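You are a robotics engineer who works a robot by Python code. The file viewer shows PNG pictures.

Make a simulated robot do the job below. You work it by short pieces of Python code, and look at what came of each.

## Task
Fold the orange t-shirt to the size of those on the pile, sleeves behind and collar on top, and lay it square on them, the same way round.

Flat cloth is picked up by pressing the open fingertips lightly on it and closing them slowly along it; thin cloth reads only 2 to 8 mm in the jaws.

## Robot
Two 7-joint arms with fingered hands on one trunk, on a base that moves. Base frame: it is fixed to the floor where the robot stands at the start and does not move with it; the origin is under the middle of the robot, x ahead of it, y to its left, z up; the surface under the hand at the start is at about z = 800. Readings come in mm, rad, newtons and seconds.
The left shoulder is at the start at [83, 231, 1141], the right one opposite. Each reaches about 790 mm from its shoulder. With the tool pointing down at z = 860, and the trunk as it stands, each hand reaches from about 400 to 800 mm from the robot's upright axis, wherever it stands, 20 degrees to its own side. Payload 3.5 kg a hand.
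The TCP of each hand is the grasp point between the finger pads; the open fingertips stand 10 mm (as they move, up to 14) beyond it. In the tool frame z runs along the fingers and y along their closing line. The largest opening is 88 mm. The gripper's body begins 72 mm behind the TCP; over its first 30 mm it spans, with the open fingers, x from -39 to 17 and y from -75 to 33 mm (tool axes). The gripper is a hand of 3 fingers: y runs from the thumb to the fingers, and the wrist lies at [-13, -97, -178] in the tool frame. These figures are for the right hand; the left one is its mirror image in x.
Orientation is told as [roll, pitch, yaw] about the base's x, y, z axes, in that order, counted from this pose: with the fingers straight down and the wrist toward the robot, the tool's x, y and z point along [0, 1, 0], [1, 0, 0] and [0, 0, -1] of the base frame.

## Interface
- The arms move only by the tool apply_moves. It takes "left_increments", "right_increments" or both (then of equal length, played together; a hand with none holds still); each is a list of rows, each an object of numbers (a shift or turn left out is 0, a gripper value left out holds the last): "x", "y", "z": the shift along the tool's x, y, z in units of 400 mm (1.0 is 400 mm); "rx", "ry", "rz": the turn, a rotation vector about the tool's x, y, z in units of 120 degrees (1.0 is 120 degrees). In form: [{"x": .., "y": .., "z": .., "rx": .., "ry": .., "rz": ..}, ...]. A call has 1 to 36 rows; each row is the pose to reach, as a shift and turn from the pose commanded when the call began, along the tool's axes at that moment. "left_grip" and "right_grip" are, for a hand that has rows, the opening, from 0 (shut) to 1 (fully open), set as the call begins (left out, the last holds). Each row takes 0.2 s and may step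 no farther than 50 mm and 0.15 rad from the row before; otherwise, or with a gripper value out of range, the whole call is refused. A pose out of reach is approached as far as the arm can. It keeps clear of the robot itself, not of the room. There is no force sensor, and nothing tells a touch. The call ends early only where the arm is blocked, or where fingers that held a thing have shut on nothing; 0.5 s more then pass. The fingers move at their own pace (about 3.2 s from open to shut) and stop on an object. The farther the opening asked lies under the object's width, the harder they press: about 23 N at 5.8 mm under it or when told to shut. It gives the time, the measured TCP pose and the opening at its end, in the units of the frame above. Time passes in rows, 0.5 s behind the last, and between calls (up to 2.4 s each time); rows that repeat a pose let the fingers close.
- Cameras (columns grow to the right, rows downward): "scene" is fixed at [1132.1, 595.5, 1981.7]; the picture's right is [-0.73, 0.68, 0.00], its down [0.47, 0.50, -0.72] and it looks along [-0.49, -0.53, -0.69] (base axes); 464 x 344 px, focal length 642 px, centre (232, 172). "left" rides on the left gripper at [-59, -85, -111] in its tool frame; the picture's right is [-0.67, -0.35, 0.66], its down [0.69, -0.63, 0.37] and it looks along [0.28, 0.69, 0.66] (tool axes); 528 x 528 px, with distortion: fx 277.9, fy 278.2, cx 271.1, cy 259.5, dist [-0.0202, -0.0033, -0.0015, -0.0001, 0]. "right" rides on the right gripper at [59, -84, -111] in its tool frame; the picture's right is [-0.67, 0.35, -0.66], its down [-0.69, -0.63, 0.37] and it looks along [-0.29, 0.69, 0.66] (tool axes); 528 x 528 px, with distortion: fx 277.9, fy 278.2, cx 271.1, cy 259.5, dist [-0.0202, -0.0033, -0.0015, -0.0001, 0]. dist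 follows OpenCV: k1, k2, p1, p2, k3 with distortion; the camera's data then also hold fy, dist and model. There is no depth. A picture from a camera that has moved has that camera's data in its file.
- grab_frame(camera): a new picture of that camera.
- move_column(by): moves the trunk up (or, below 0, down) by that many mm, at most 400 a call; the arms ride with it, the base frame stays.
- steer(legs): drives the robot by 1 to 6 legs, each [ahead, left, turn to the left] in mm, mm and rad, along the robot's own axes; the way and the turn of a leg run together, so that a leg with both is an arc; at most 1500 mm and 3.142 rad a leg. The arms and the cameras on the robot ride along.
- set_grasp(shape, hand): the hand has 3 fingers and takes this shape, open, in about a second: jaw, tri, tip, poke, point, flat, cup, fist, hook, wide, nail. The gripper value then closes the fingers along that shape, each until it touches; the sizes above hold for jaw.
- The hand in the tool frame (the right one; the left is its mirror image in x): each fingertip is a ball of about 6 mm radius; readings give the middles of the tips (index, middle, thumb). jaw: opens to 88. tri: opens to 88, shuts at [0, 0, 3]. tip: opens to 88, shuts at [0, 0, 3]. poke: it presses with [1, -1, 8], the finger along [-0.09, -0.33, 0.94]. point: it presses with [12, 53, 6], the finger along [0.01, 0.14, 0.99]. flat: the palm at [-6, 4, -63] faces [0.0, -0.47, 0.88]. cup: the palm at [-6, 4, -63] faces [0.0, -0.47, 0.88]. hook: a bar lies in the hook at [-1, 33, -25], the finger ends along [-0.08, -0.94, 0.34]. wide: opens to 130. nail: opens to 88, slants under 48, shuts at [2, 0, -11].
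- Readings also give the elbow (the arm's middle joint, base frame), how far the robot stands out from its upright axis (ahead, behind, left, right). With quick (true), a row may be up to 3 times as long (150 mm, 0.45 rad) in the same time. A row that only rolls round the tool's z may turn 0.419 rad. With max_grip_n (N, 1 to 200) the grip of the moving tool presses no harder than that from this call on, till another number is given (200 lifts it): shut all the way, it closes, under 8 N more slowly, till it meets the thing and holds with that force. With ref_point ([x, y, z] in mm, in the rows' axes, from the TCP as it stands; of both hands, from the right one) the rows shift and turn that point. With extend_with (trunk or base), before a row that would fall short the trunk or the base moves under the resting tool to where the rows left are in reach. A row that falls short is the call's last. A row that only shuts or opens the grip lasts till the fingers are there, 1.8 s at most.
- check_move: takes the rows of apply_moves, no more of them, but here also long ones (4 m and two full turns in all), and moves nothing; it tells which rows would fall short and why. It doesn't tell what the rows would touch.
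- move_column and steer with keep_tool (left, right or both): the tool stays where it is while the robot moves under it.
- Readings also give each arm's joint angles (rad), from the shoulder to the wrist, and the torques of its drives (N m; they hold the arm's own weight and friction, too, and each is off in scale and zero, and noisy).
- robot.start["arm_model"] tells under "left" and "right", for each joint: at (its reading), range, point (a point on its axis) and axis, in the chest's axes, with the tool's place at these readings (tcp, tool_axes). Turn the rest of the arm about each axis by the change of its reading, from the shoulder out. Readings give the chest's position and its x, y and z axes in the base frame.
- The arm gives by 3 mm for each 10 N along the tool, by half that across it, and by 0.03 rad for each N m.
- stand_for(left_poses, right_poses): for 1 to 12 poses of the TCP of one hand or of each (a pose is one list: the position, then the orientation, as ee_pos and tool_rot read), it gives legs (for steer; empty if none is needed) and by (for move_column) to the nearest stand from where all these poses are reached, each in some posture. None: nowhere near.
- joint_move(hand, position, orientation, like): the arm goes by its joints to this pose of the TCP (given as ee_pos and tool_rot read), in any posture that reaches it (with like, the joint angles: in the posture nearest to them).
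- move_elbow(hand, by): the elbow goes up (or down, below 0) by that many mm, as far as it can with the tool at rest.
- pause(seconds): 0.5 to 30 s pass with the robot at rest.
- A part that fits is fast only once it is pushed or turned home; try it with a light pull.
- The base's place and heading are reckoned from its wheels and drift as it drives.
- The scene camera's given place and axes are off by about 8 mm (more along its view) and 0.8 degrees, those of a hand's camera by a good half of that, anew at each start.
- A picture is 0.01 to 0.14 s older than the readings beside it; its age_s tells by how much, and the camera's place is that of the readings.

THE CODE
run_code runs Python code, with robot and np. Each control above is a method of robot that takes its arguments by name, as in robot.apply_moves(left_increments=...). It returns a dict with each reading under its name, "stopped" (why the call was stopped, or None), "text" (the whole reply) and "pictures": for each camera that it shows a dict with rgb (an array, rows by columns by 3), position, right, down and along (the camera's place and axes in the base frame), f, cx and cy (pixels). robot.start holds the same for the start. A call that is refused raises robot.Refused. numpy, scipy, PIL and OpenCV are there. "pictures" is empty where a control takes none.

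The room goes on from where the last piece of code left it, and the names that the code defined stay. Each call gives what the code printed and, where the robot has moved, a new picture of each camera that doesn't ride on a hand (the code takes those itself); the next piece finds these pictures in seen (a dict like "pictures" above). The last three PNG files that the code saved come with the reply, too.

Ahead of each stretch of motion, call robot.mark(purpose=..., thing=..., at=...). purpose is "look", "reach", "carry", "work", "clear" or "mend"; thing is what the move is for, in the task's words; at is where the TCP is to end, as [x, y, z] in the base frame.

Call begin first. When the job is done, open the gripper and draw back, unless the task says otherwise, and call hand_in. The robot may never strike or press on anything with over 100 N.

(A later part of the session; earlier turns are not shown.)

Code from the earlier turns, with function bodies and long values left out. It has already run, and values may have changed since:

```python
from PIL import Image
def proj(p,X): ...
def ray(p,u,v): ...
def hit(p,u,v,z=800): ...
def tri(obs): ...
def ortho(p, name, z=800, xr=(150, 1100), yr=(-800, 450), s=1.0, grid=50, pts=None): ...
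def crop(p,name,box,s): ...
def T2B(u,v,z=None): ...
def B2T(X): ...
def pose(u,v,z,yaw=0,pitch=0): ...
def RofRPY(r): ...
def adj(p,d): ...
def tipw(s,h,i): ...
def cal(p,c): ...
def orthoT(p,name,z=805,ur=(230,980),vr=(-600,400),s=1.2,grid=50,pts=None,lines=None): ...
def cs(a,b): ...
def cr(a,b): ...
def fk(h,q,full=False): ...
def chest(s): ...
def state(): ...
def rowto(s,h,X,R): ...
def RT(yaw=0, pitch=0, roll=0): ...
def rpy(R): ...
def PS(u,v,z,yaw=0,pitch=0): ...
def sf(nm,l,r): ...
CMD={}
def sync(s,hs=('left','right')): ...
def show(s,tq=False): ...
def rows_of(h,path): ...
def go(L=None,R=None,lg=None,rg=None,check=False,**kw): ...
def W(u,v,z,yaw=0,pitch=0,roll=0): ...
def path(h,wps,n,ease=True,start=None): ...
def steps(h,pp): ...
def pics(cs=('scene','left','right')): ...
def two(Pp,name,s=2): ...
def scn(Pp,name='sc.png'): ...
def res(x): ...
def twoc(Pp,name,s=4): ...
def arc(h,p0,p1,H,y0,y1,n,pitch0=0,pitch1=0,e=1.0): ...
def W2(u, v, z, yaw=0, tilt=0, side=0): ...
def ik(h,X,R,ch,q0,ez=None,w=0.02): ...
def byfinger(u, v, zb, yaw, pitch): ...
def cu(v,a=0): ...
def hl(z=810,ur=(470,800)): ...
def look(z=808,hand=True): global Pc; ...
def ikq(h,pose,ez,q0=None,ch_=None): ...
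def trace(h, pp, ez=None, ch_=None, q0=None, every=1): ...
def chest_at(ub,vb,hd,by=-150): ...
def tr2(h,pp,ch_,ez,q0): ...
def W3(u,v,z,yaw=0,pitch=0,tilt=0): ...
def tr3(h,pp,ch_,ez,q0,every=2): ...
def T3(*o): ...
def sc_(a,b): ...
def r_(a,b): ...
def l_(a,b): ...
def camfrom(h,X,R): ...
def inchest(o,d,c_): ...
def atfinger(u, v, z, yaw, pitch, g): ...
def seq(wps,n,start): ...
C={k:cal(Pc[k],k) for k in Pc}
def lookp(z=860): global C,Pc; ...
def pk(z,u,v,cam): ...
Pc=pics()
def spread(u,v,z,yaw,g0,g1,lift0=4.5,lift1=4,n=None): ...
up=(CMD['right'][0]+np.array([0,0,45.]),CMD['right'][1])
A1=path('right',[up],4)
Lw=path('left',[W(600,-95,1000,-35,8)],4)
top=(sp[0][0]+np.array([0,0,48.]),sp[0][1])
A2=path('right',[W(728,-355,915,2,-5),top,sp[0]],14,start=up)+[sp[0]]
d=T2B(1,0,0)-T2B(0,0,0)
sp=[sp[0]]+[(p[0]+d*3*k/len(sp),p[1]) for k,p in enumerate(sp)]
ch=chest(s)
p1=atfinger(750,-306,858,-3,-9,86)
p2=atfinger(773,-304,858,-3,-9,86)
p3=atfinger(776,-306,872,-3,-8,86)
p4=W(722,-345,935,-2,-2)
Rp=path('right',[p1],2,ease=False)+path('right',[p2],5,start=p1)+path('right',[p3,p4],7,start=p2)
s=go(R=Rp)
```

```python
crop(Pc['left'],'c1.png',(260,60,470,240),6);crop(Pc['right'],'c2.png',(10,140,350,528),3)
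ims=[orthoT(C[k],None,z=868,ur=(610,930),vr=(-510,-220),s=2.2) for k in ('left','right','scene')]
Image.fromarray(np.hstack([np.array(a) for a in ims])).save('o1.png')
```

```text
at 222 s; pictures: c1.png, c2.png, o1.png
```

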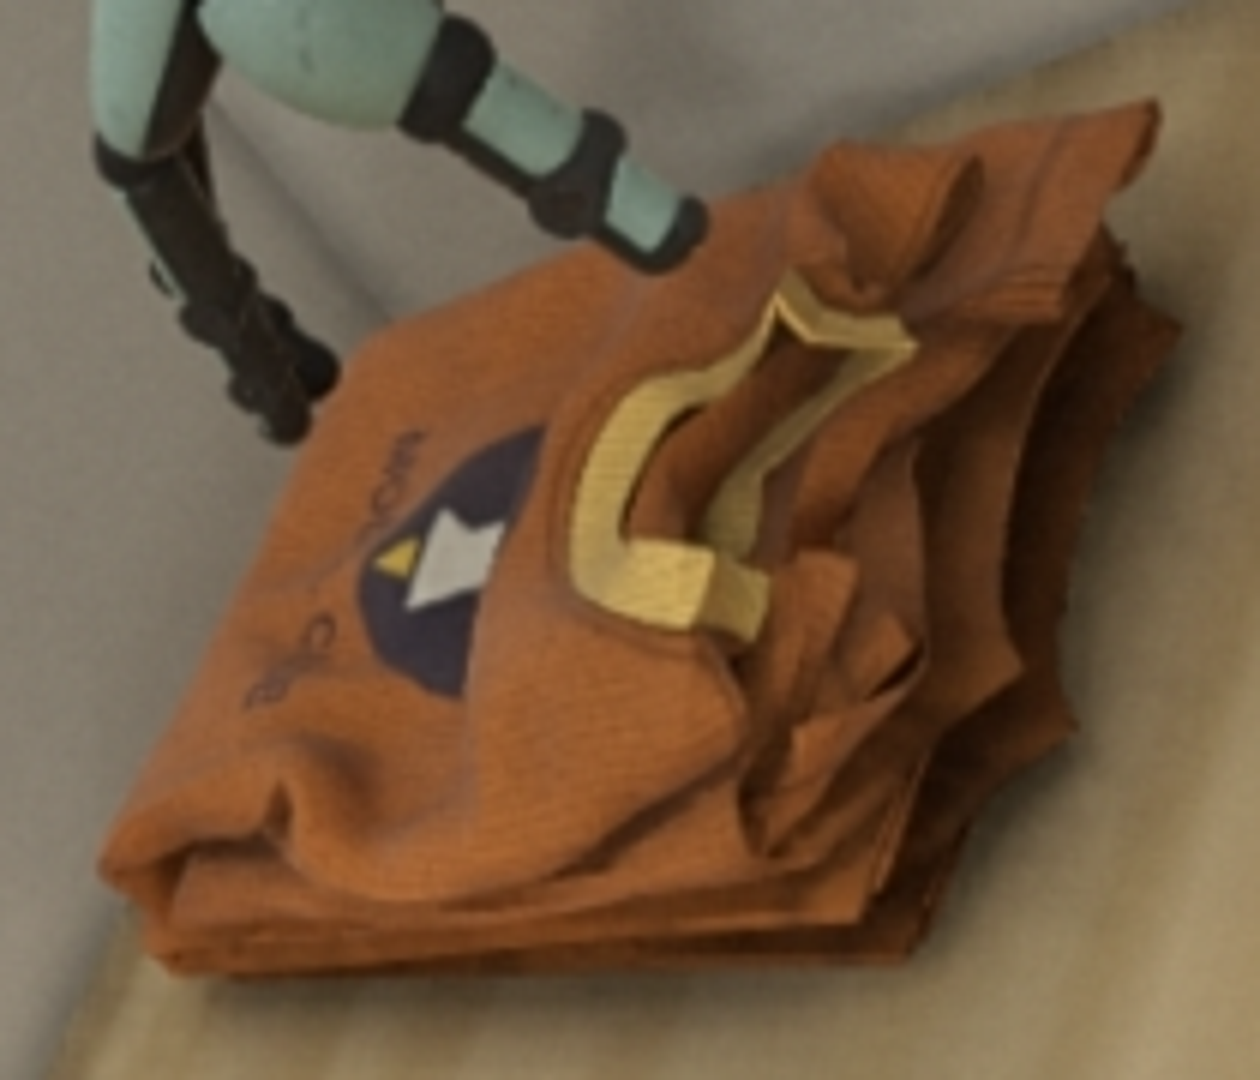

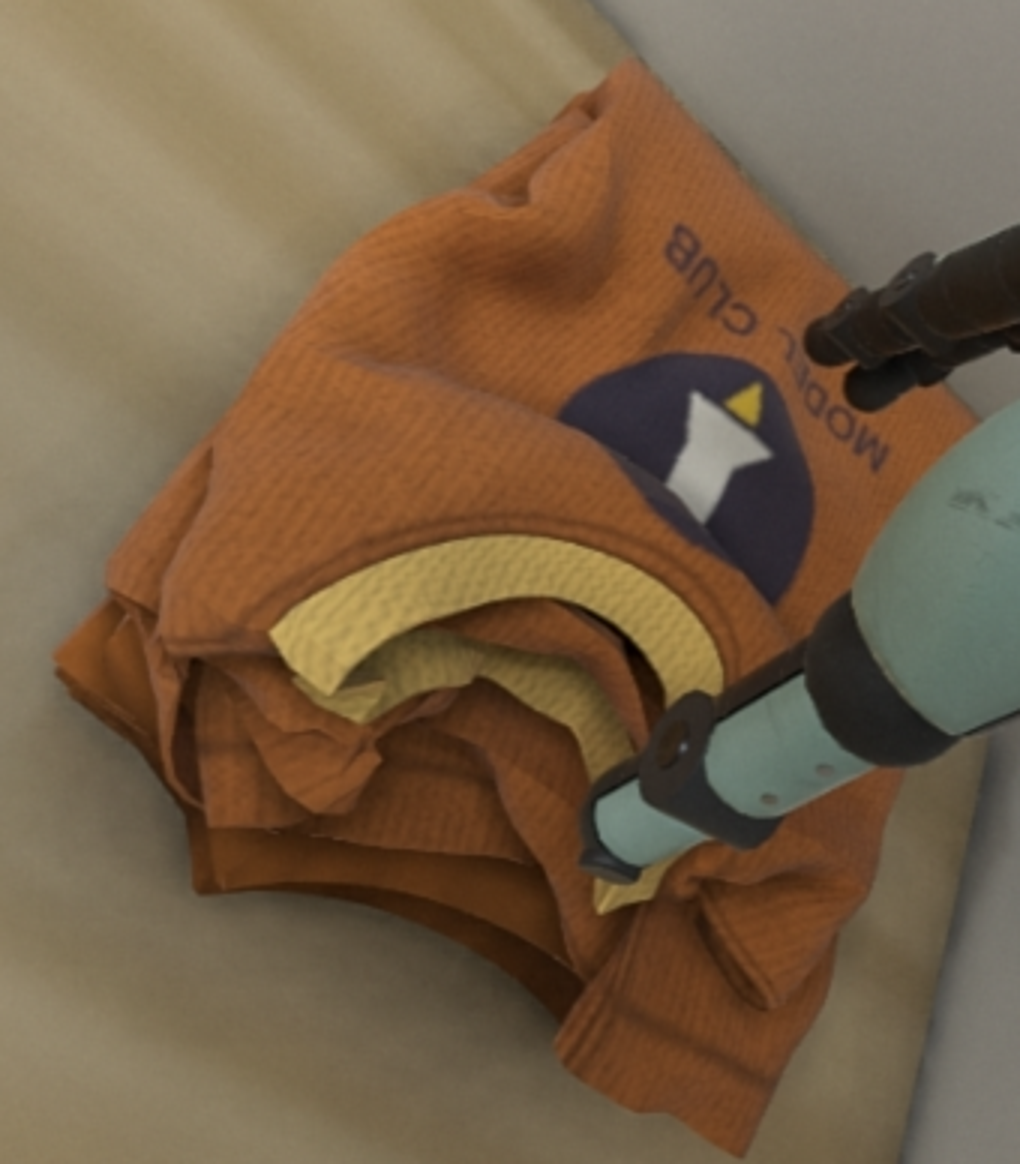

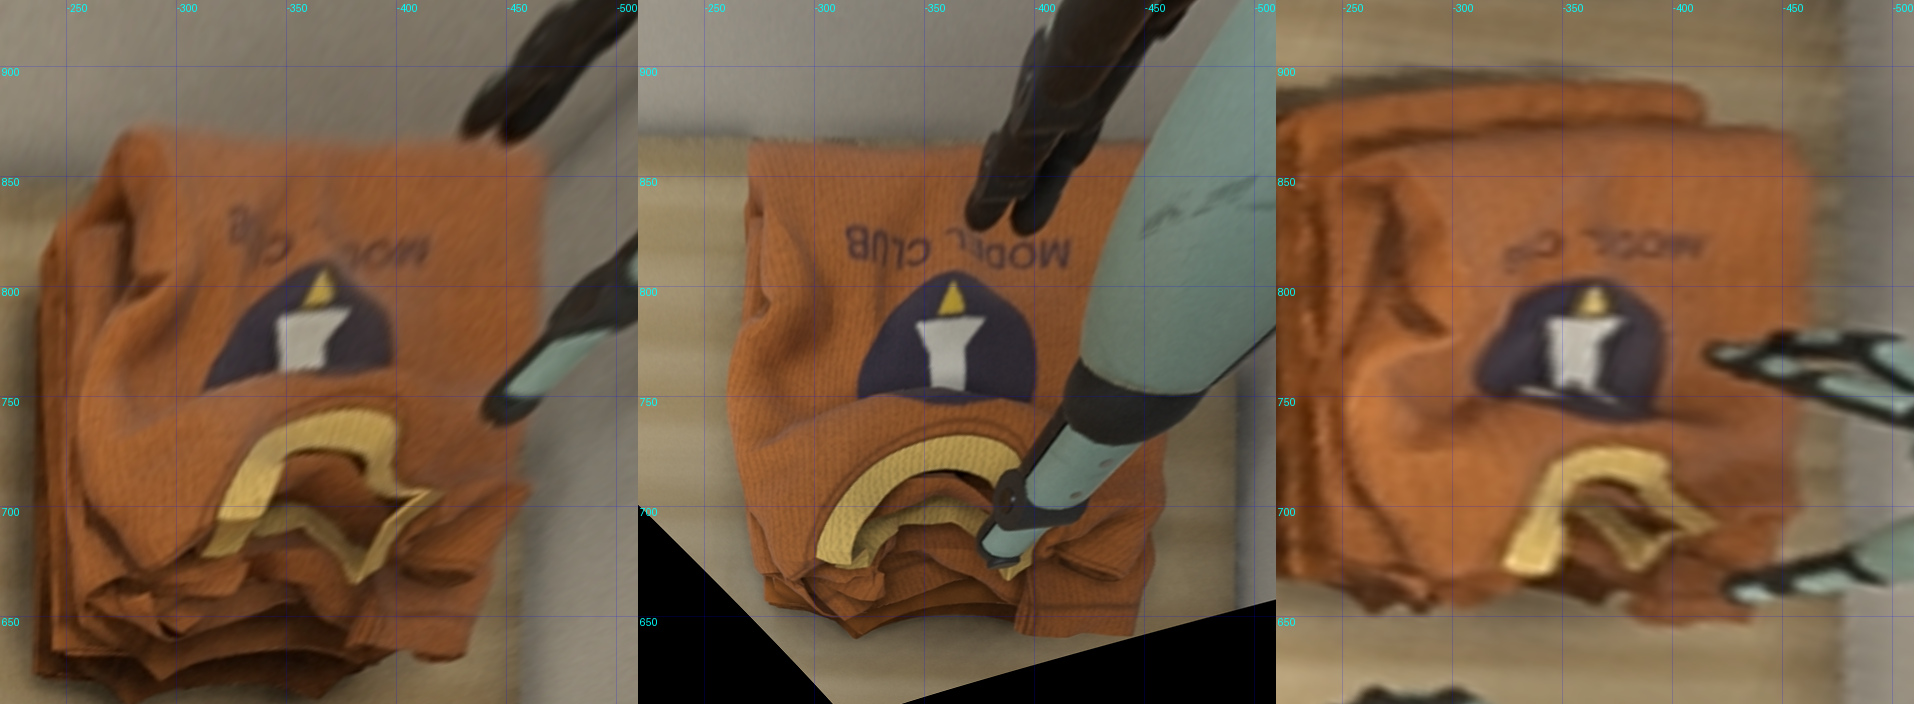

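```python
ch=chest(s)
p0=W(751,-358,855.5,2,2)
A=path('right',[W(747,-356,895,1,1),p0],8)+[p0]
B=[p0]+path('right',[W(770,-357.3,855.5,2,1.5)],8,ease=False,start=p0);B+=[B[-1]]
print(steps('right',A));trace('right',A+B,ez=1085,ch_=ch)
go(R=A+B,check=True)
robot.mark(purpose='reach',thing='wrinkle below the collar of the folded t-shirt',at=list(map(float,p0[0])))
s=go(R=A,rg=50/88)
show(s,True)
lookp(860)
```

```text
(np.float64(13.0), 0.021)
right max err 0 least margin 0.19 joint 5 row 17 elbow v -424.0 -376.0 z 1085.0 end q [ 2.49  0.73 -2.36  0.98  2.67 -0.73  0.25]
check: every row is in reach
t 224.0 stopped None
left T [600.  -95.6 999.2] rpy [  0.   -8.1 -34.8] err [-0.  -0.6 -0.8] gap 43.1 elbow [ 546.  257. 1080.] q [2.314, 1.148, -1.096, 2.011, 1.997, -1.812, 1.712]
   tq [8.51, 1.9, 6.59, -2.58, -0.39, -0.13, -0.01] tips [[-4.8, 27.8, 3.0], [8.4, 28.8, 2.9], [0.4, -29.0, 2.9]]
right T [ 750.4 -359.4  856.9] rpy [ 0.2 -2.2  1.8] err [-0.6 -1.4  1.4] gap 50.4 elbow [ 361. -429. 1064.] q [2.347, 0.922, -1.916, 1.157, 2.121, -0.88, 0.588]
   tq [12.61, 2.33, 2.63, -1.16, 0.09, -0.07, 0.05] tips [[4.6, 31.4, 4.4], [-8.7, 30.8, 3.1], [-0.1, -32.1, 1.9]]
base [58.8  9. ] -17.9 chest [156. -20. 944.] 25.1 out [830.0, 260.0, 450.0, 400.0] [-47.0, 408.0]
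at 224 s; pictures: scene, h2.png, c1.png, o1.png
```

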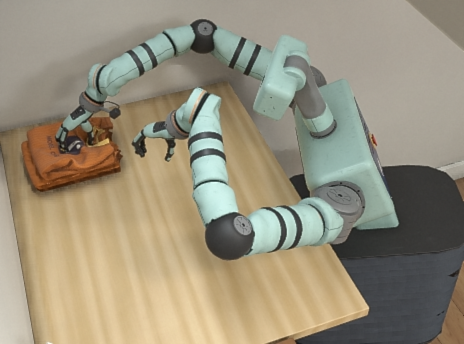

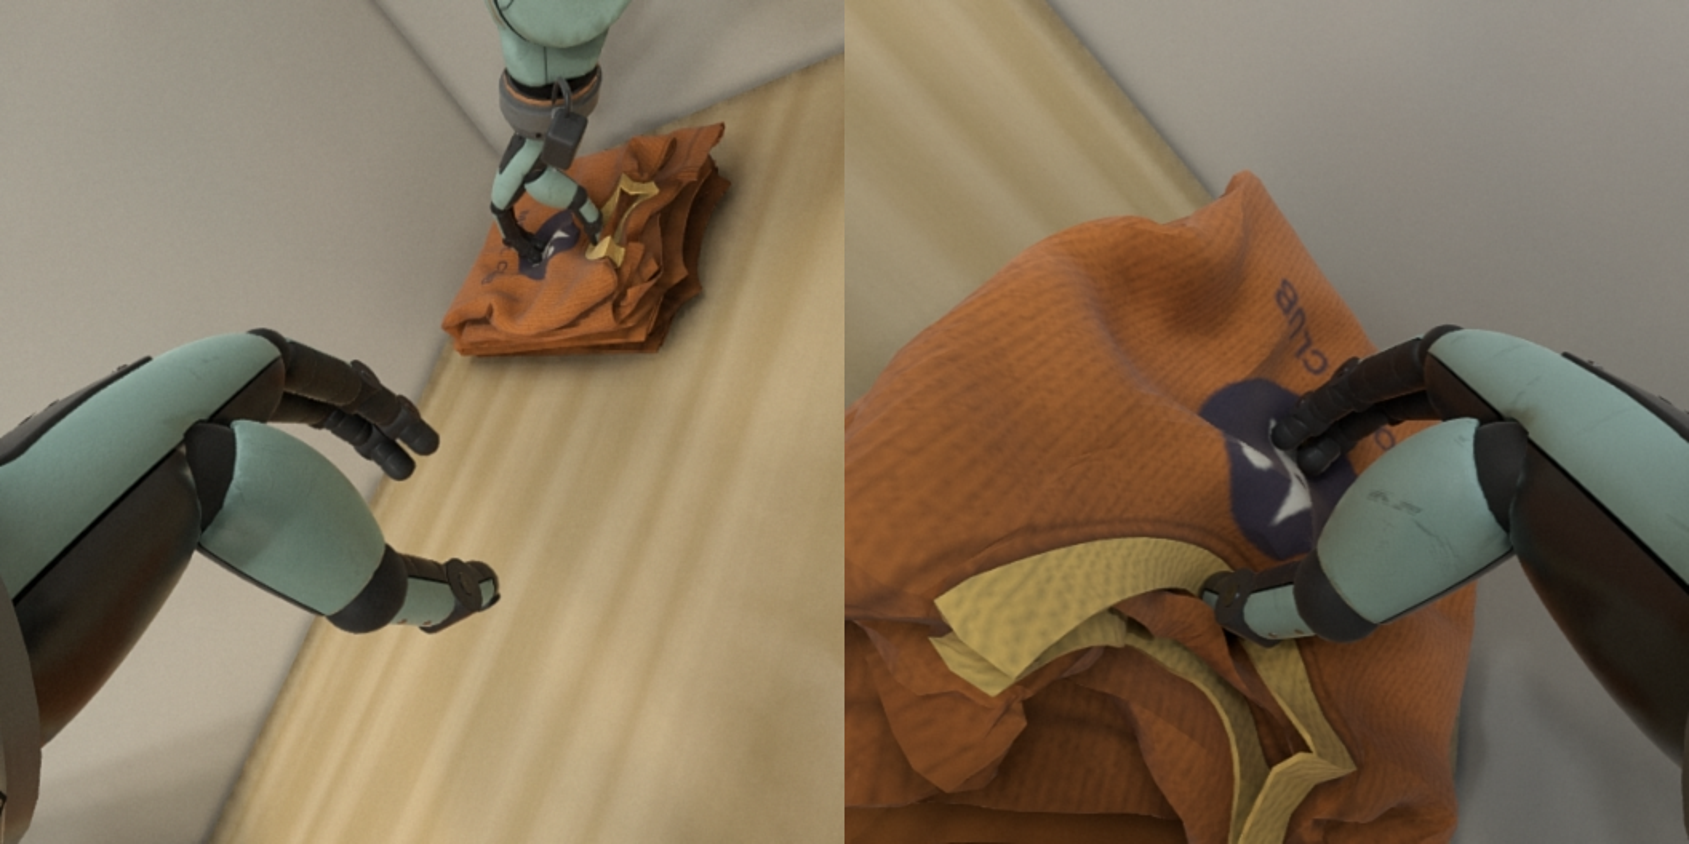

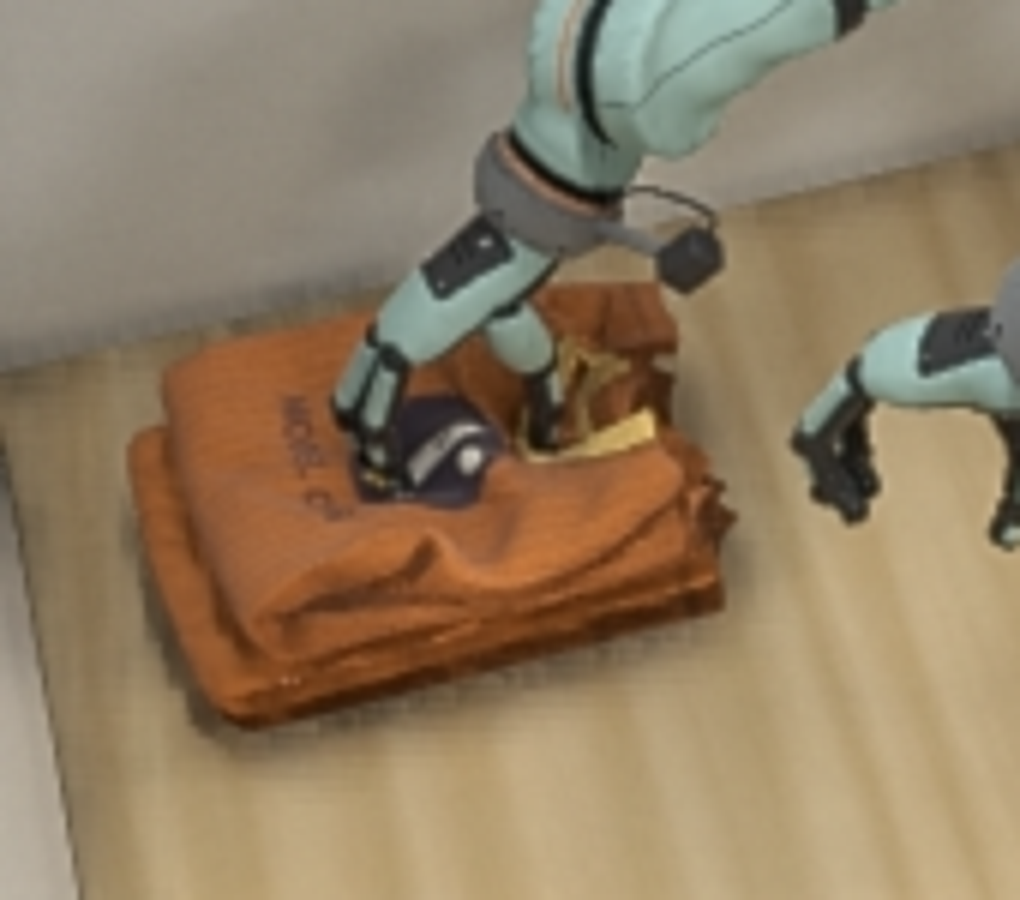

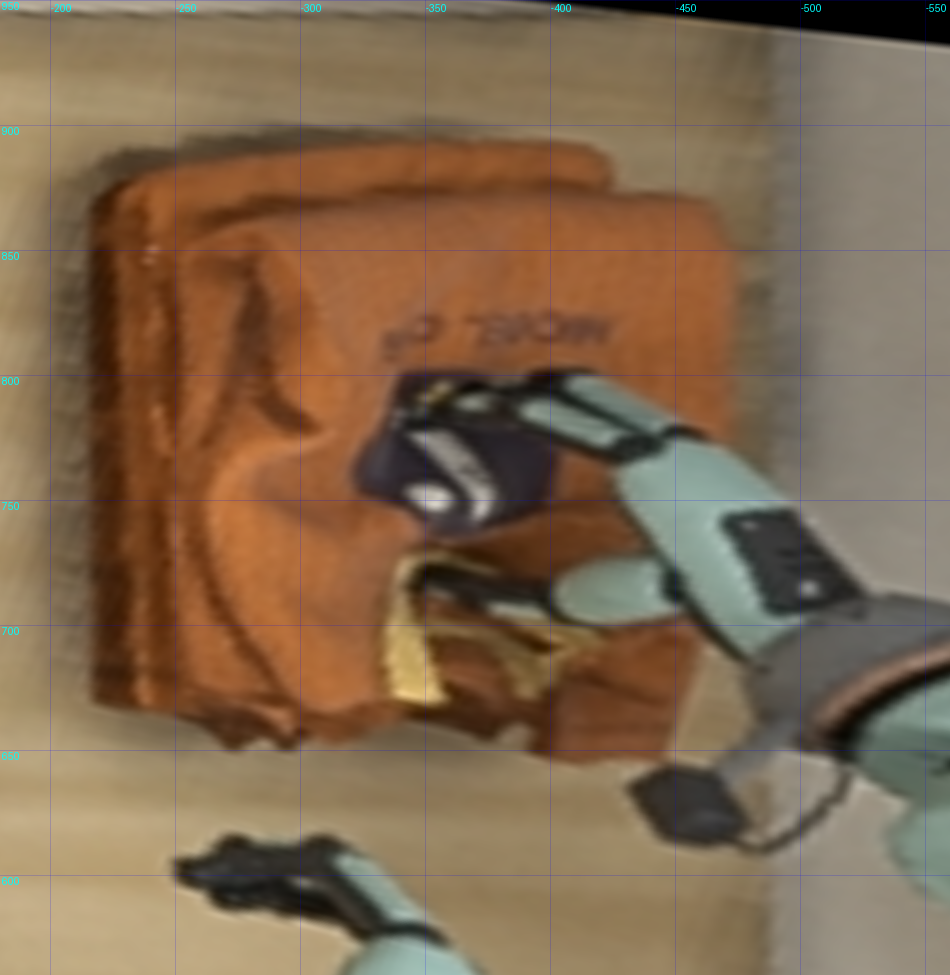

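```python
B=[p0]+path('right',[W(769,-357.3,855,2,1.5)],7,ease=False,start=p0);B+=[B[-1]]*2
robot.mark(purpose='work',thing='wrinkle below the collar of the folded t-shirt',at=list(map(float,B[-1][0])))
s=go(R=B,rg=86/88)
show(s,True)
lookp(860)
```

```text
t 228.7 stopped None
left T [599.7 -95.6 999.8] rpy [  0.   -8.1 -34.8] err [-0.3 -0.6 -0.2] gap 43.1 elbow [ 546.  257. 1080.] q [2.316, 1.148, -1.096, 2.011, 1.997, -1.813, 1.712]
   tq [8.35, 2.37, 6.28, -2.19, -0.47, -0.07, 0.0] tips [[-4.8, 27.8, 3.0], [8.4, 28.8, 2.9], [0.4, -29.0, 2.9]]
right T [ 768.  -359.4  856.3] rpy [-0.2 -2.   1.9] err [-1.  -2.1  1.3] gap 81.8 elbow [ 377. -415. 1053.] q [2.307, 0.852, -1.874, 1.019, 2.166, -0.925, 0.525]
   tq [13.54, 2.38, 3.32, -2.5, -0.02, 0.18, -0.01] tips [[5.0, 49.5, 3.6], [-9.0, 50.2, 3.0], [-0.2, -50.0, 1.0]]
base [58.8  9. ] -17.9 chest [156. -19. 944.] 25.1 out [850.0, 260.0, 450.0, 380.0] [-47.0, 408.0]
at 229 s; pictures: scene, h2.png, c1.png, o1.png
```

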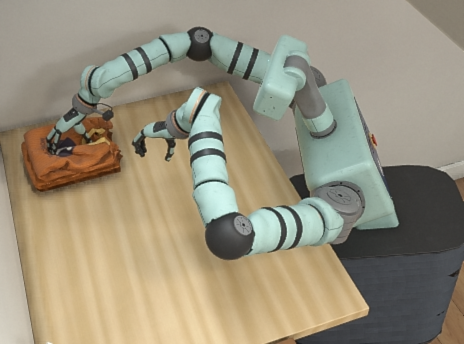

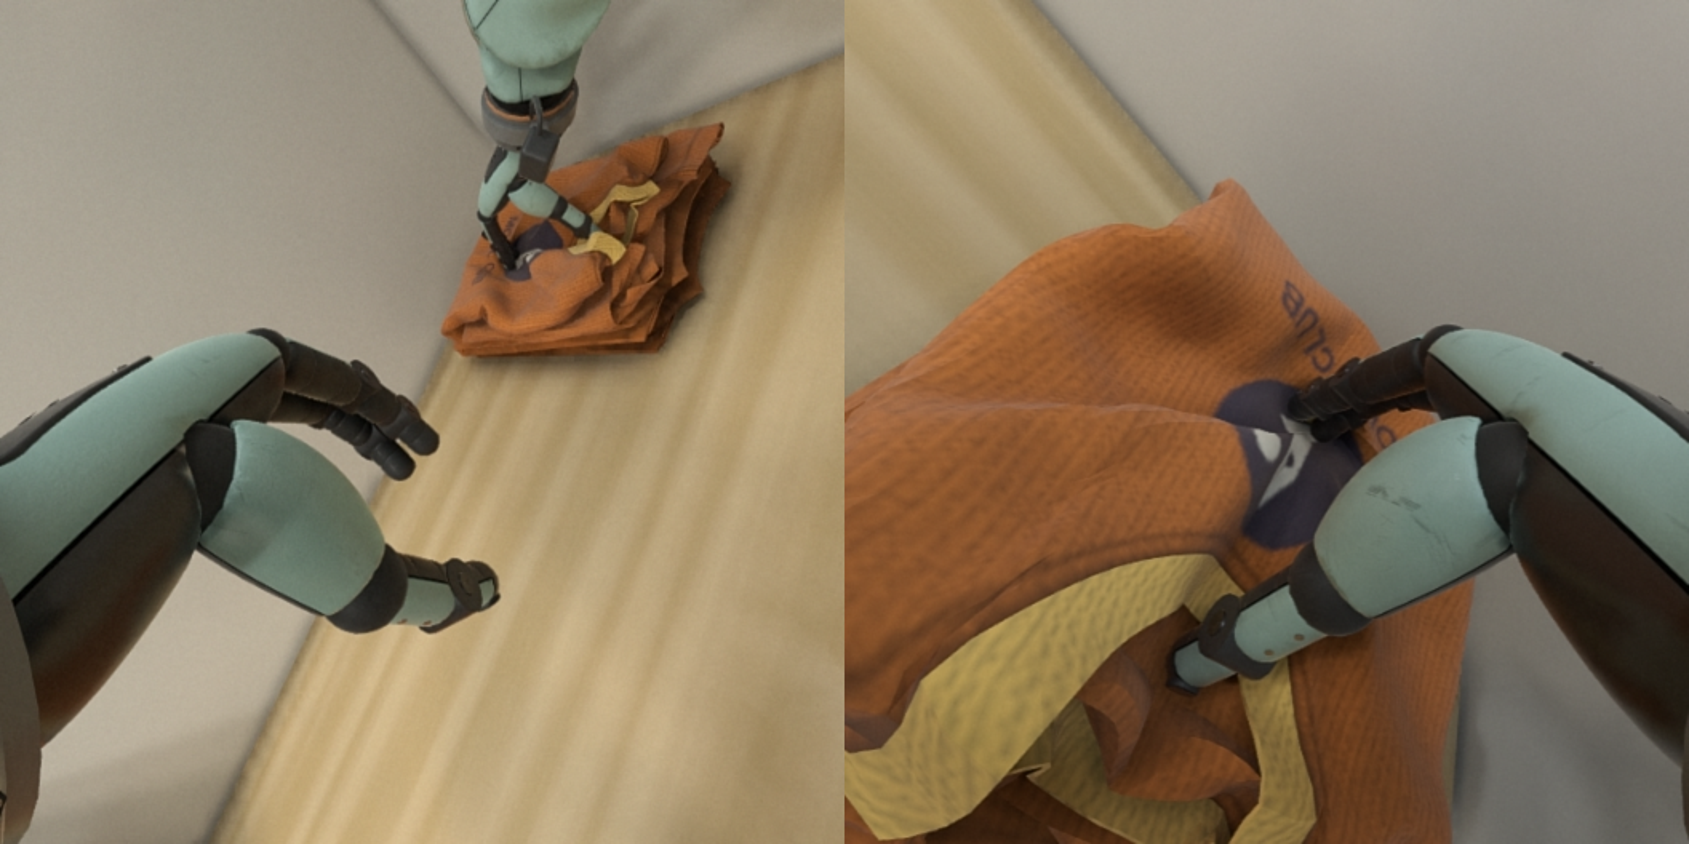

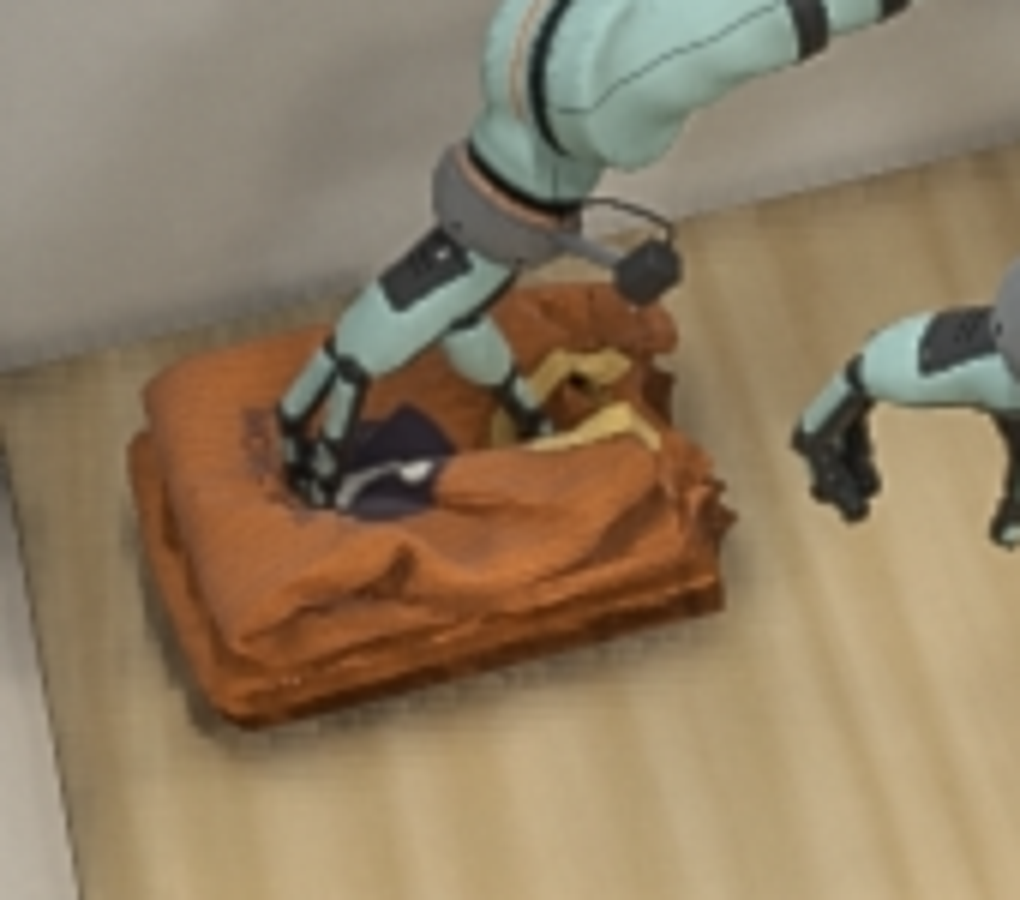

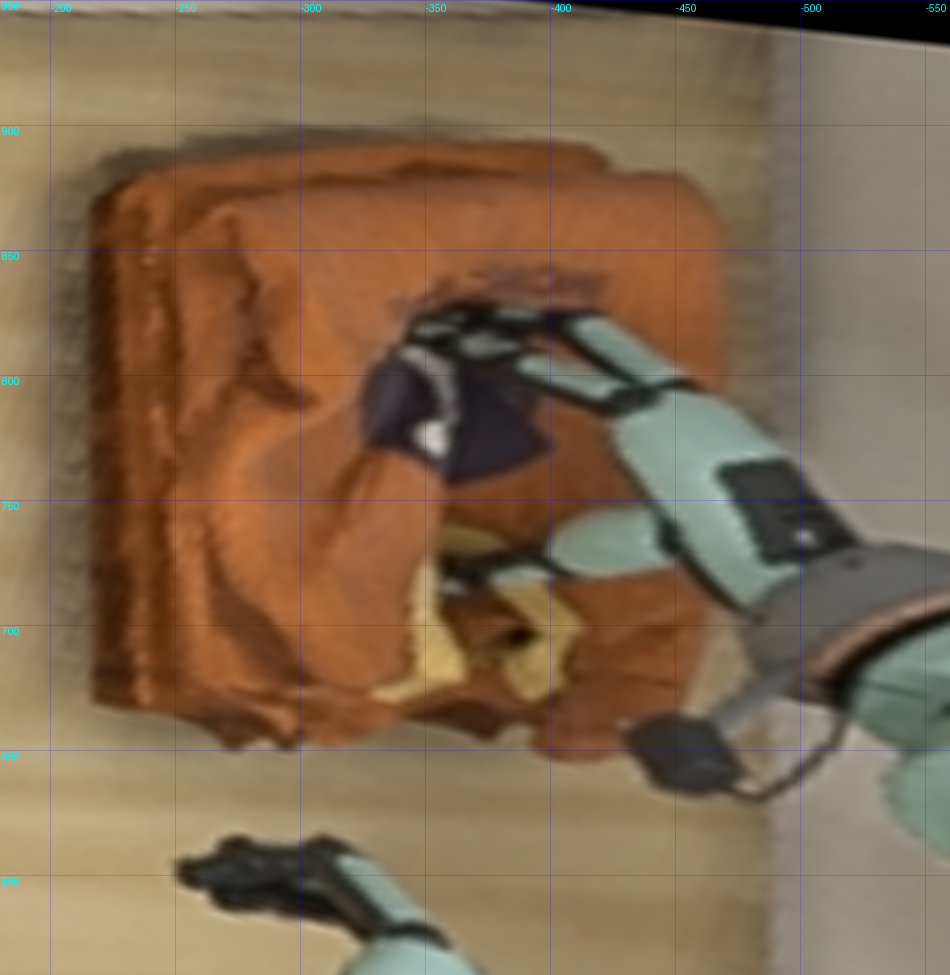

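```python
ch=chest(s)
Rp=path('right',[W(768,-358,872,2,1),W(760,-360,915,0,2),W(730,-375,965,-2,0)],8)
print(steps('right',Rp));trace('right',Rp,ch_=ch)
go(R=Rp,check=True)
robot.mark(purpose='clear',thing='folded orange t-shirt',at=list(map(float,Rp[-1][0])))
s=go(R=Rp)
show(s)
def lookq():
    lookp(860)
    crop(Pc['left'],'c1.png',(260,60,470,240),5)
    a=Image.open('c1.png');b=Image.fromarray(Pc['right']['rgb']).resize((900,900),Image.BICUBIC)
    Image.fromarray(np.hstack([np.array(a)[:900,:,:3],np.array(b)])).save('h2.png')
    crop(Pc['scene'],'c1.png',(10,100,140,205),8)
    ims=[orthoT(C[k],None,z=866,ur=(610,930),vr=(-510,-220),s=2.2) for k in ('left','right','scene')]
    Image.fromarray(np.hstack([np.array(a) for a in ims])).save('o1.png')
lookq()
```

```text
(np.float64(18.4), 0.017)
right max err 0 least margin 0.64 joint 5 row 0 elbow v -435.0 -409.0 z 1053.0 end q [ 2.24  0.94 -1.32  1.01  2.01 -1.49  0.76]
check: every row is in reach
t 230.8 stopped None
left T [599.9 -95.8 999.6] rpy [  0.   -8.1 -34.8] err [-0.1 -0.8 -0.4] gap 43.1 elbow [ 546.  257. 1080.] q [2.32, 1.15, -1.096, 2.011, 2.002, -1.815, 1.714]
right T [ 729.1 -376.6  964.5] rpy [ 0.2 -0.2 -1.8] err [-0.9 -1.6 -0.5] gap 86.2 elbow [ 344. -421. 1103.] q [2.503, 0.948, -1.862, 1.031, 2.313, -1.216, 0.62]
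base [58.8  9. ] -17.9 chest [157. -20. 943.] 25.3 out [820.0, 260.0, 450.0, 400.0] [-47.0, 408.0]
at 231 s; pictures: scene, h2.png, c1.png, o1.png
```

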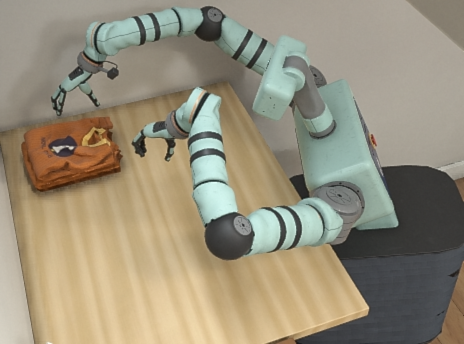

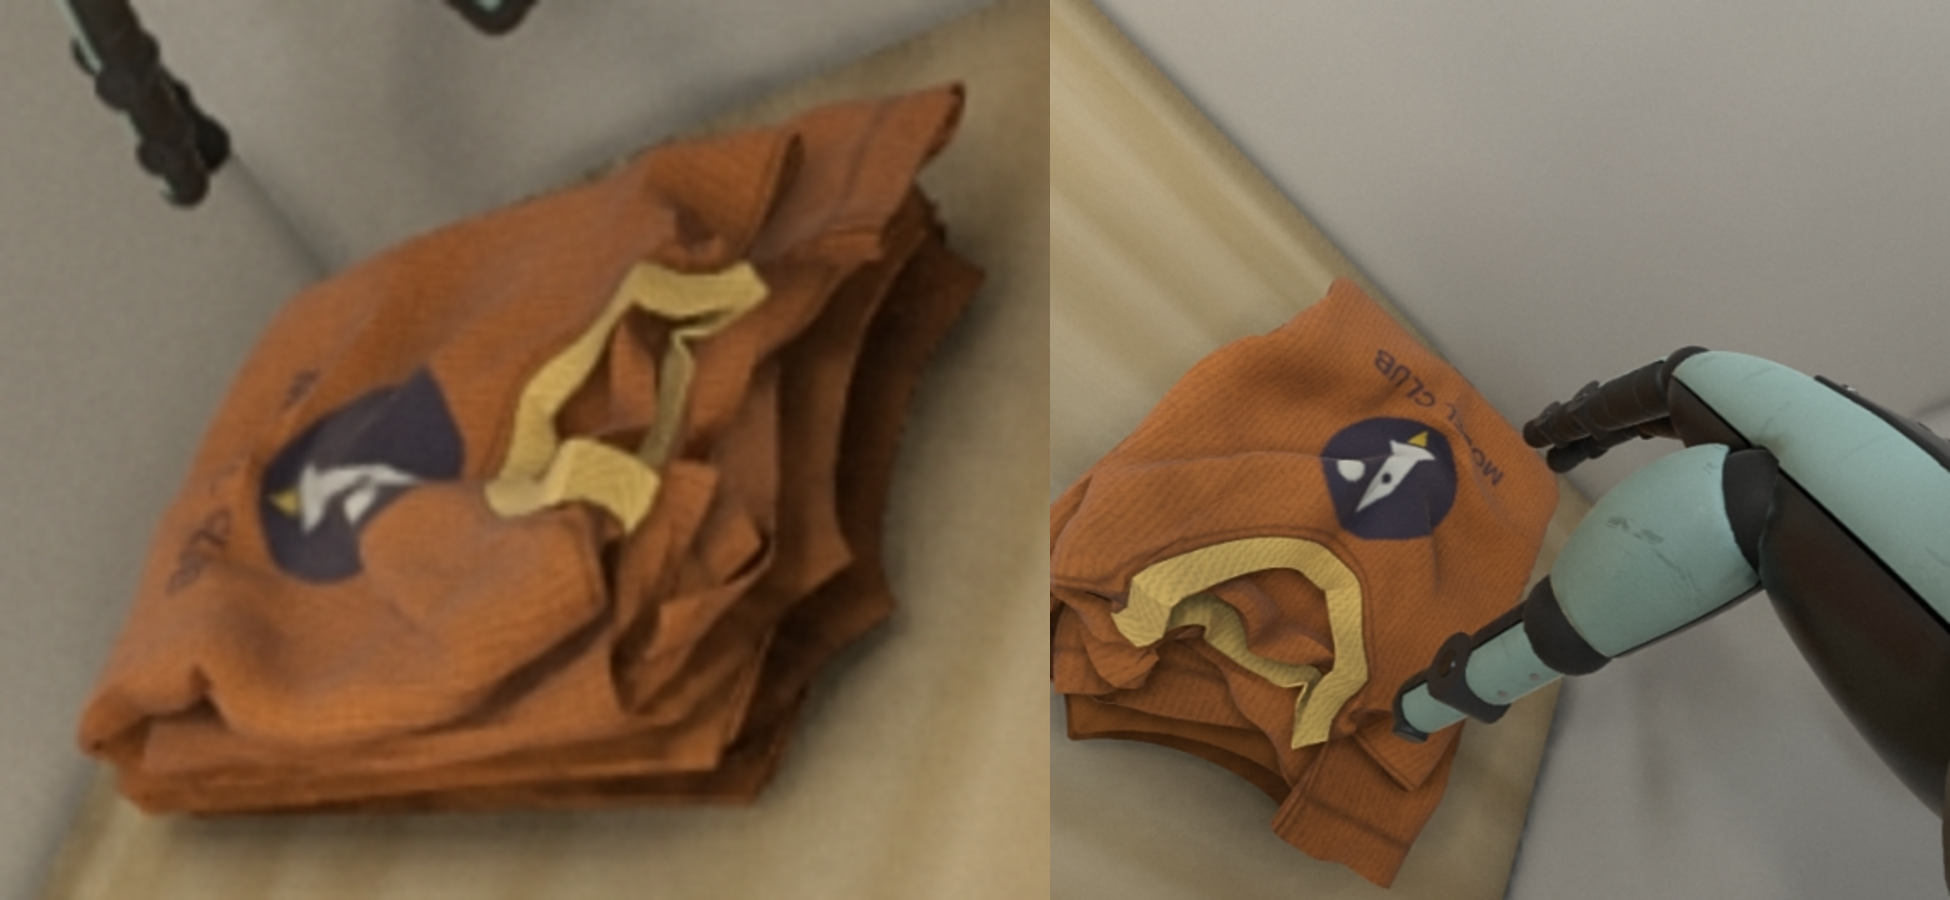

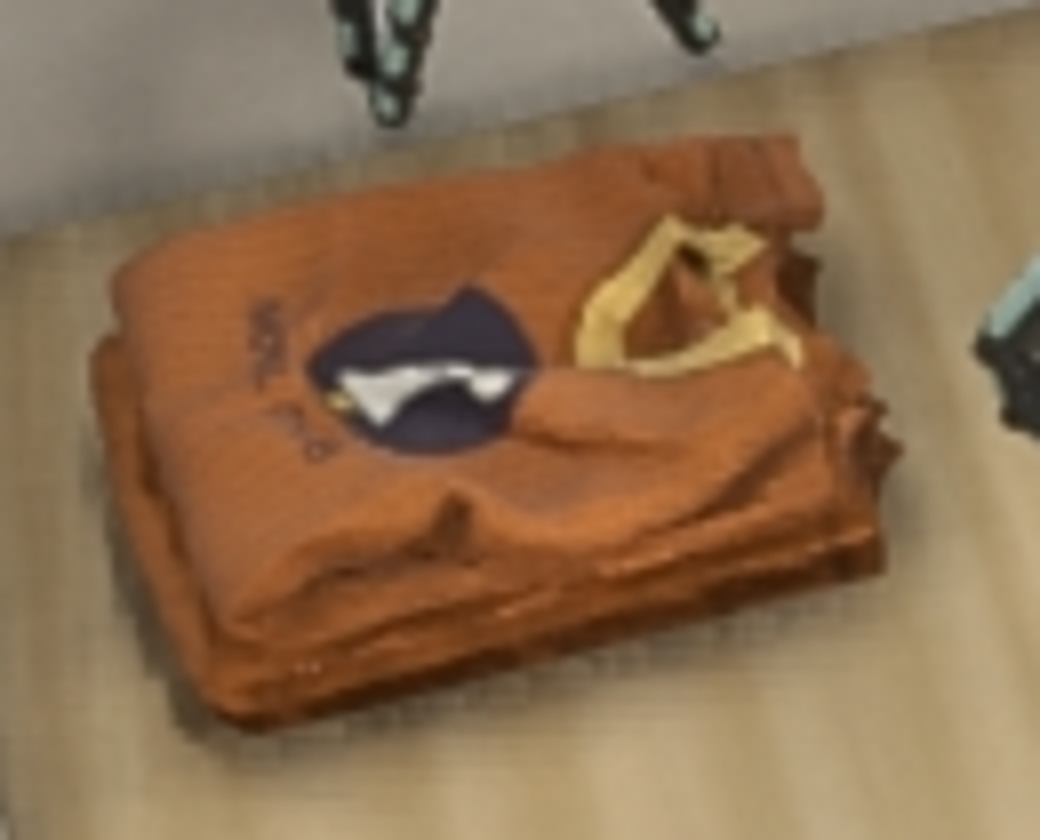

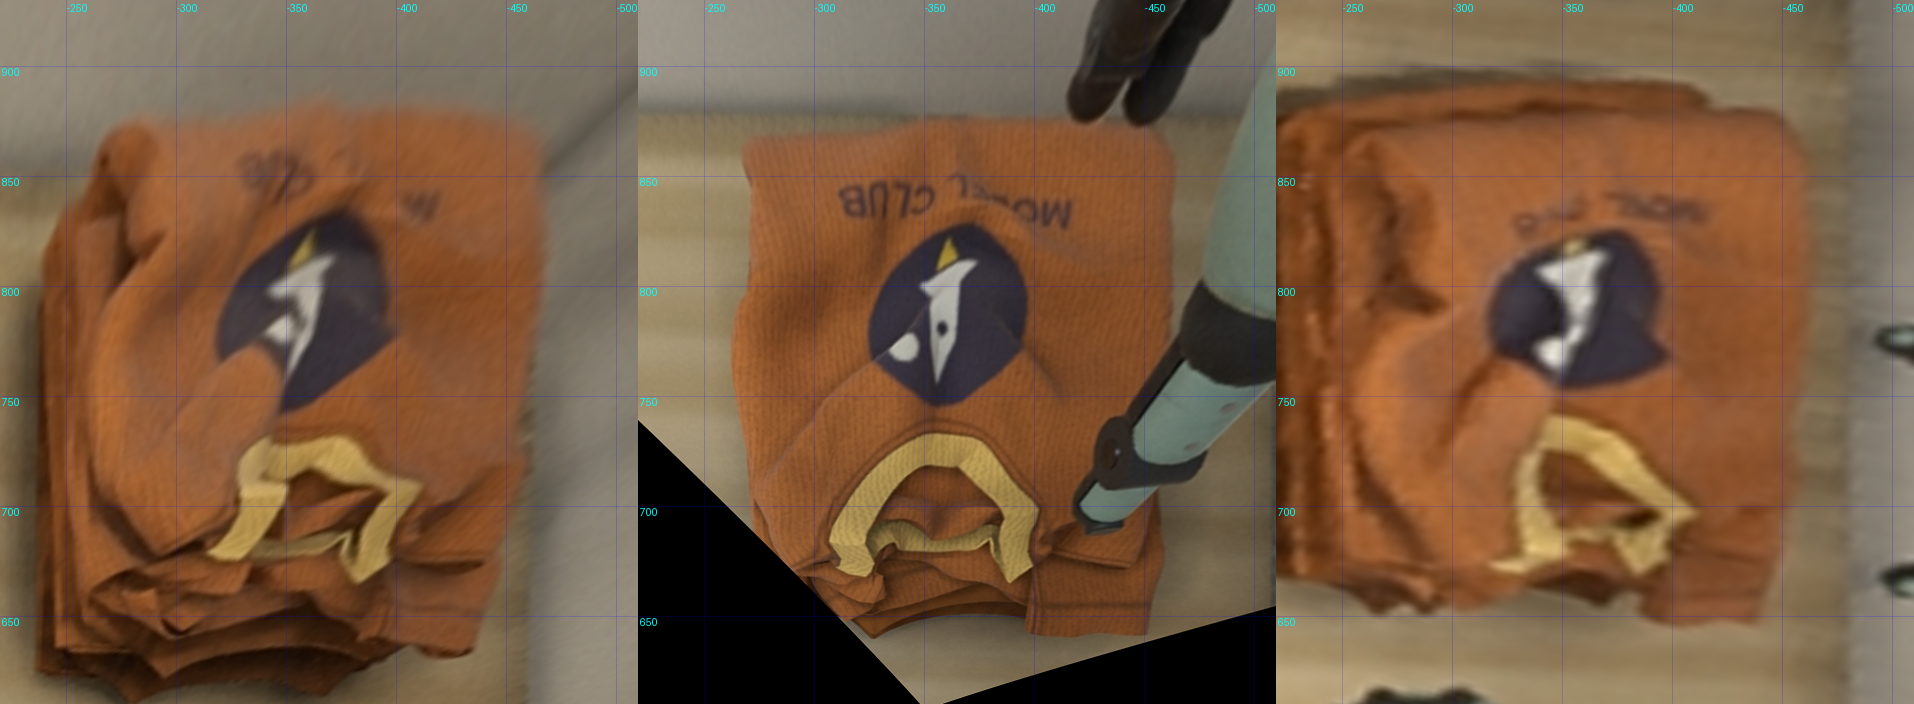

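```python
Pfin=Pc
def pk2(cam,x,y):
    off={'left':0,'right':638,'scene':1276}[cam]
    return pk(866,930-y/2.2,-220-(x-off)/2.2,cam)
pts={'collar L peak':(('left',285,487),('right',868,545)),
'collar L outer':(('left',243,487),('right',829,541)),
'collar L tip':(('left',208,555),('right',835,572)),
'collar R corner':(('left',421,484),('right',1038,510)),
'collar R tip':(('left',359,582),('right',1011,582)),
'moon':(('left',283,328),('right',904,346)),
'nose':(('left',284,385),('right',937,383)),
'flame':(('left',314,231),('right',949,236)),
'B':(('left',250,165),('right',848,202)),
'M':(('left',421,208),('right',1058,215)),
'hem R corner':(('left',472,651),('right',1148,633)),
'shoulder R':(('left',483,564),('right',1131,565)),
'shoulder L':(('left',155,556),('right',795,575)),
'notch L':(('left',134,262),('scene',1446,303)),
'far L corner':(('left',130,122),('right',745,138))}
for k,(a,b) in pts.items(): print(k,T3(pk2(*a),pk2(*b)))
```

```text
collar L peak (array([ 681., -322.,  892.]), [3.1, 3.1])
collar L outer (array([ 682., -306.,  890.]), [2.9, 2.9])
collar L tip (array([ 671., -309.,  873.]), [1.6, 1.6])
collar R corner (array([ 697., -396.,  878.]), [1.9, 1.9])
collar R tip (array([ 667., -390.,  862.]), [1.9, 1.9])
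moon (array([ 769., -339.,  874.]), [1.1, 1.1])
nose (array([ 761., -356.,  860.]), [1.5, 1.5])
flame (array([ 822., -361.,  868.]), [0.5, 0.5])
B (array([ 824., -315.,  883.]), [1.6, 1.6])
M (array([ 833., -410.,  867.]), [1.1, 1.1])
hem R corner (array([ 643., -460.,  850.]), [2.0, 2.0])
shoulder R (array([ 675., -444.,  864.]), [1.5, 1.5])
shoulder L (array([ 671., -289.,  869.]), [3.7, 3.7])
notch L (array([ 792., -272.,  883.]), [4.0, 4.0])
far L corner (array([ 857., -271.,  876.]), [0.3, 0.3])
at 231 s; pictures: none, as the robot has not moved
```

```python
ch=chest(s)
Rp=path('right',[W(720,-340,925,-12,1),W(717,-329,895,-14,2)],7)
Rp+=path('right',[W(717,-325,874,-14,2),W(718,-317,863,-13,2),W(719,-308,861,-12,2)],7,start=Rp[-1])
Rp+=path('right',[W(720,-307,880,-12,2),W(745,-305,918,-8,2),W(805,-300,925,-2,3)],8,start=Rp[-1])
print(steps('right',Rp));trace('right',Rp,ez=1080,ch_=ch)
go(R=Rp,check=True)
robot.mark(purpose='work',thing='ridge beside the collar of the folded t-shirt',at=list(map(float,Rp[13][0])))
s=go(R=Rp,rg=58/88)
show(s)
lookq()
```

```text
(np.float64(20.2), 0.05)
right max err 0.3 least margin 0.03 joint 5 row 21 elbow v -434.0 -312.0 z 1080.0 end q [ 2.51  0.5  -2.37  0.62  2.83 -0.99  0.39]
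check: every row is in reach
!! time: 234.9
left_ee_pos: [517.0, -319.9, 999.3]
left_tool_rot: [0.0, -0.141, -1.003]
left_finger_gap: 43.1
left_shape: jaw
left_fingertips: [[-4.8, 27.8, 3.0], [8.4, 28.8, 2.9], [0.4, -29.0, 2.9]]
left_joint angles: [2.321, 1.15, -1.096, 2.011, 2.002, -1.817, 1.714]
left_joint torques: [8.64, 2.24, 6.15, -2.29, -0.37, -0.11, 0.04]
left_elbow: [603.0, 26.0, 1080.0]
right_ee_pos: [568.0, -569.6, 916.4]
right_tool_rot: [0.002, -0.031, -0.538]
right_finger_gap: 57.4
right_shape: jaw
right_fingertips: [[4.2, 34.0, 4.1], [-9.3, 34.8, 2.6], [-0.1, -34.4, 2.2]]
right_joint angles: [2.538, 0.831, -1.984, 1.196, 2.115, -1.047, 0.979]
right_joint torques: [15.19, 3.31, 3.83, -3.05, -0.04, 0.26, 0.05]
right_elbow: [182.0, -500.0, 1109.0]
right joints allow a turn about the tool's z of: [1.222, -1.047]
trunk travel left (down, up): [-46.0, 408.0]
robot x, y, heading: [57.7, -14.4, -0.708]
stands out: [810.0, 260.0, 450.0, 370.0]
chest position: [137.4, -79.0, 942.5]
chest axes: [[0.6843, -0.591, -0.4272], [0.6535, 0.7569, -0.0003], [0.3235, -0.2789, 0.9042]]
stopped in row 19 (right hand): the held thing left the tool; the commanded pose is now the measured one
t 234.9 stopped stopped in row 19 (right hand): the held thing left the tool; the commanded pose is now the measured one
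left T [600.4 -95.6 999.3] rpy [  0.   -8.1 -34.8] err [ 0.4 -0.6 -0.7] gap 43.1 elbow [ 546.  257. 1080.] q [2.321, 1.15, -1.096, 2.011, 2.002, -1.817, 1.714]
right T [ 743.8 -306.3  916.4] rpy [ 0.1 -1.8 -8.1] err [-61.2  -6.3  -8.6] gap 57.4 elbow [ 361. -391. 1109.] q [2.538, 0.831, -1.984, 1.196, 2.115, -1.047, 0.979]
base [58.8  9. ] -17.9 chest [157. -20. 942.] 25.3 out [810.0, 260.0, 450.0, 370.0] [-46.0, 408.0]
at 235 s; pictures: scene, h2.png, c1.png, o1.png
```

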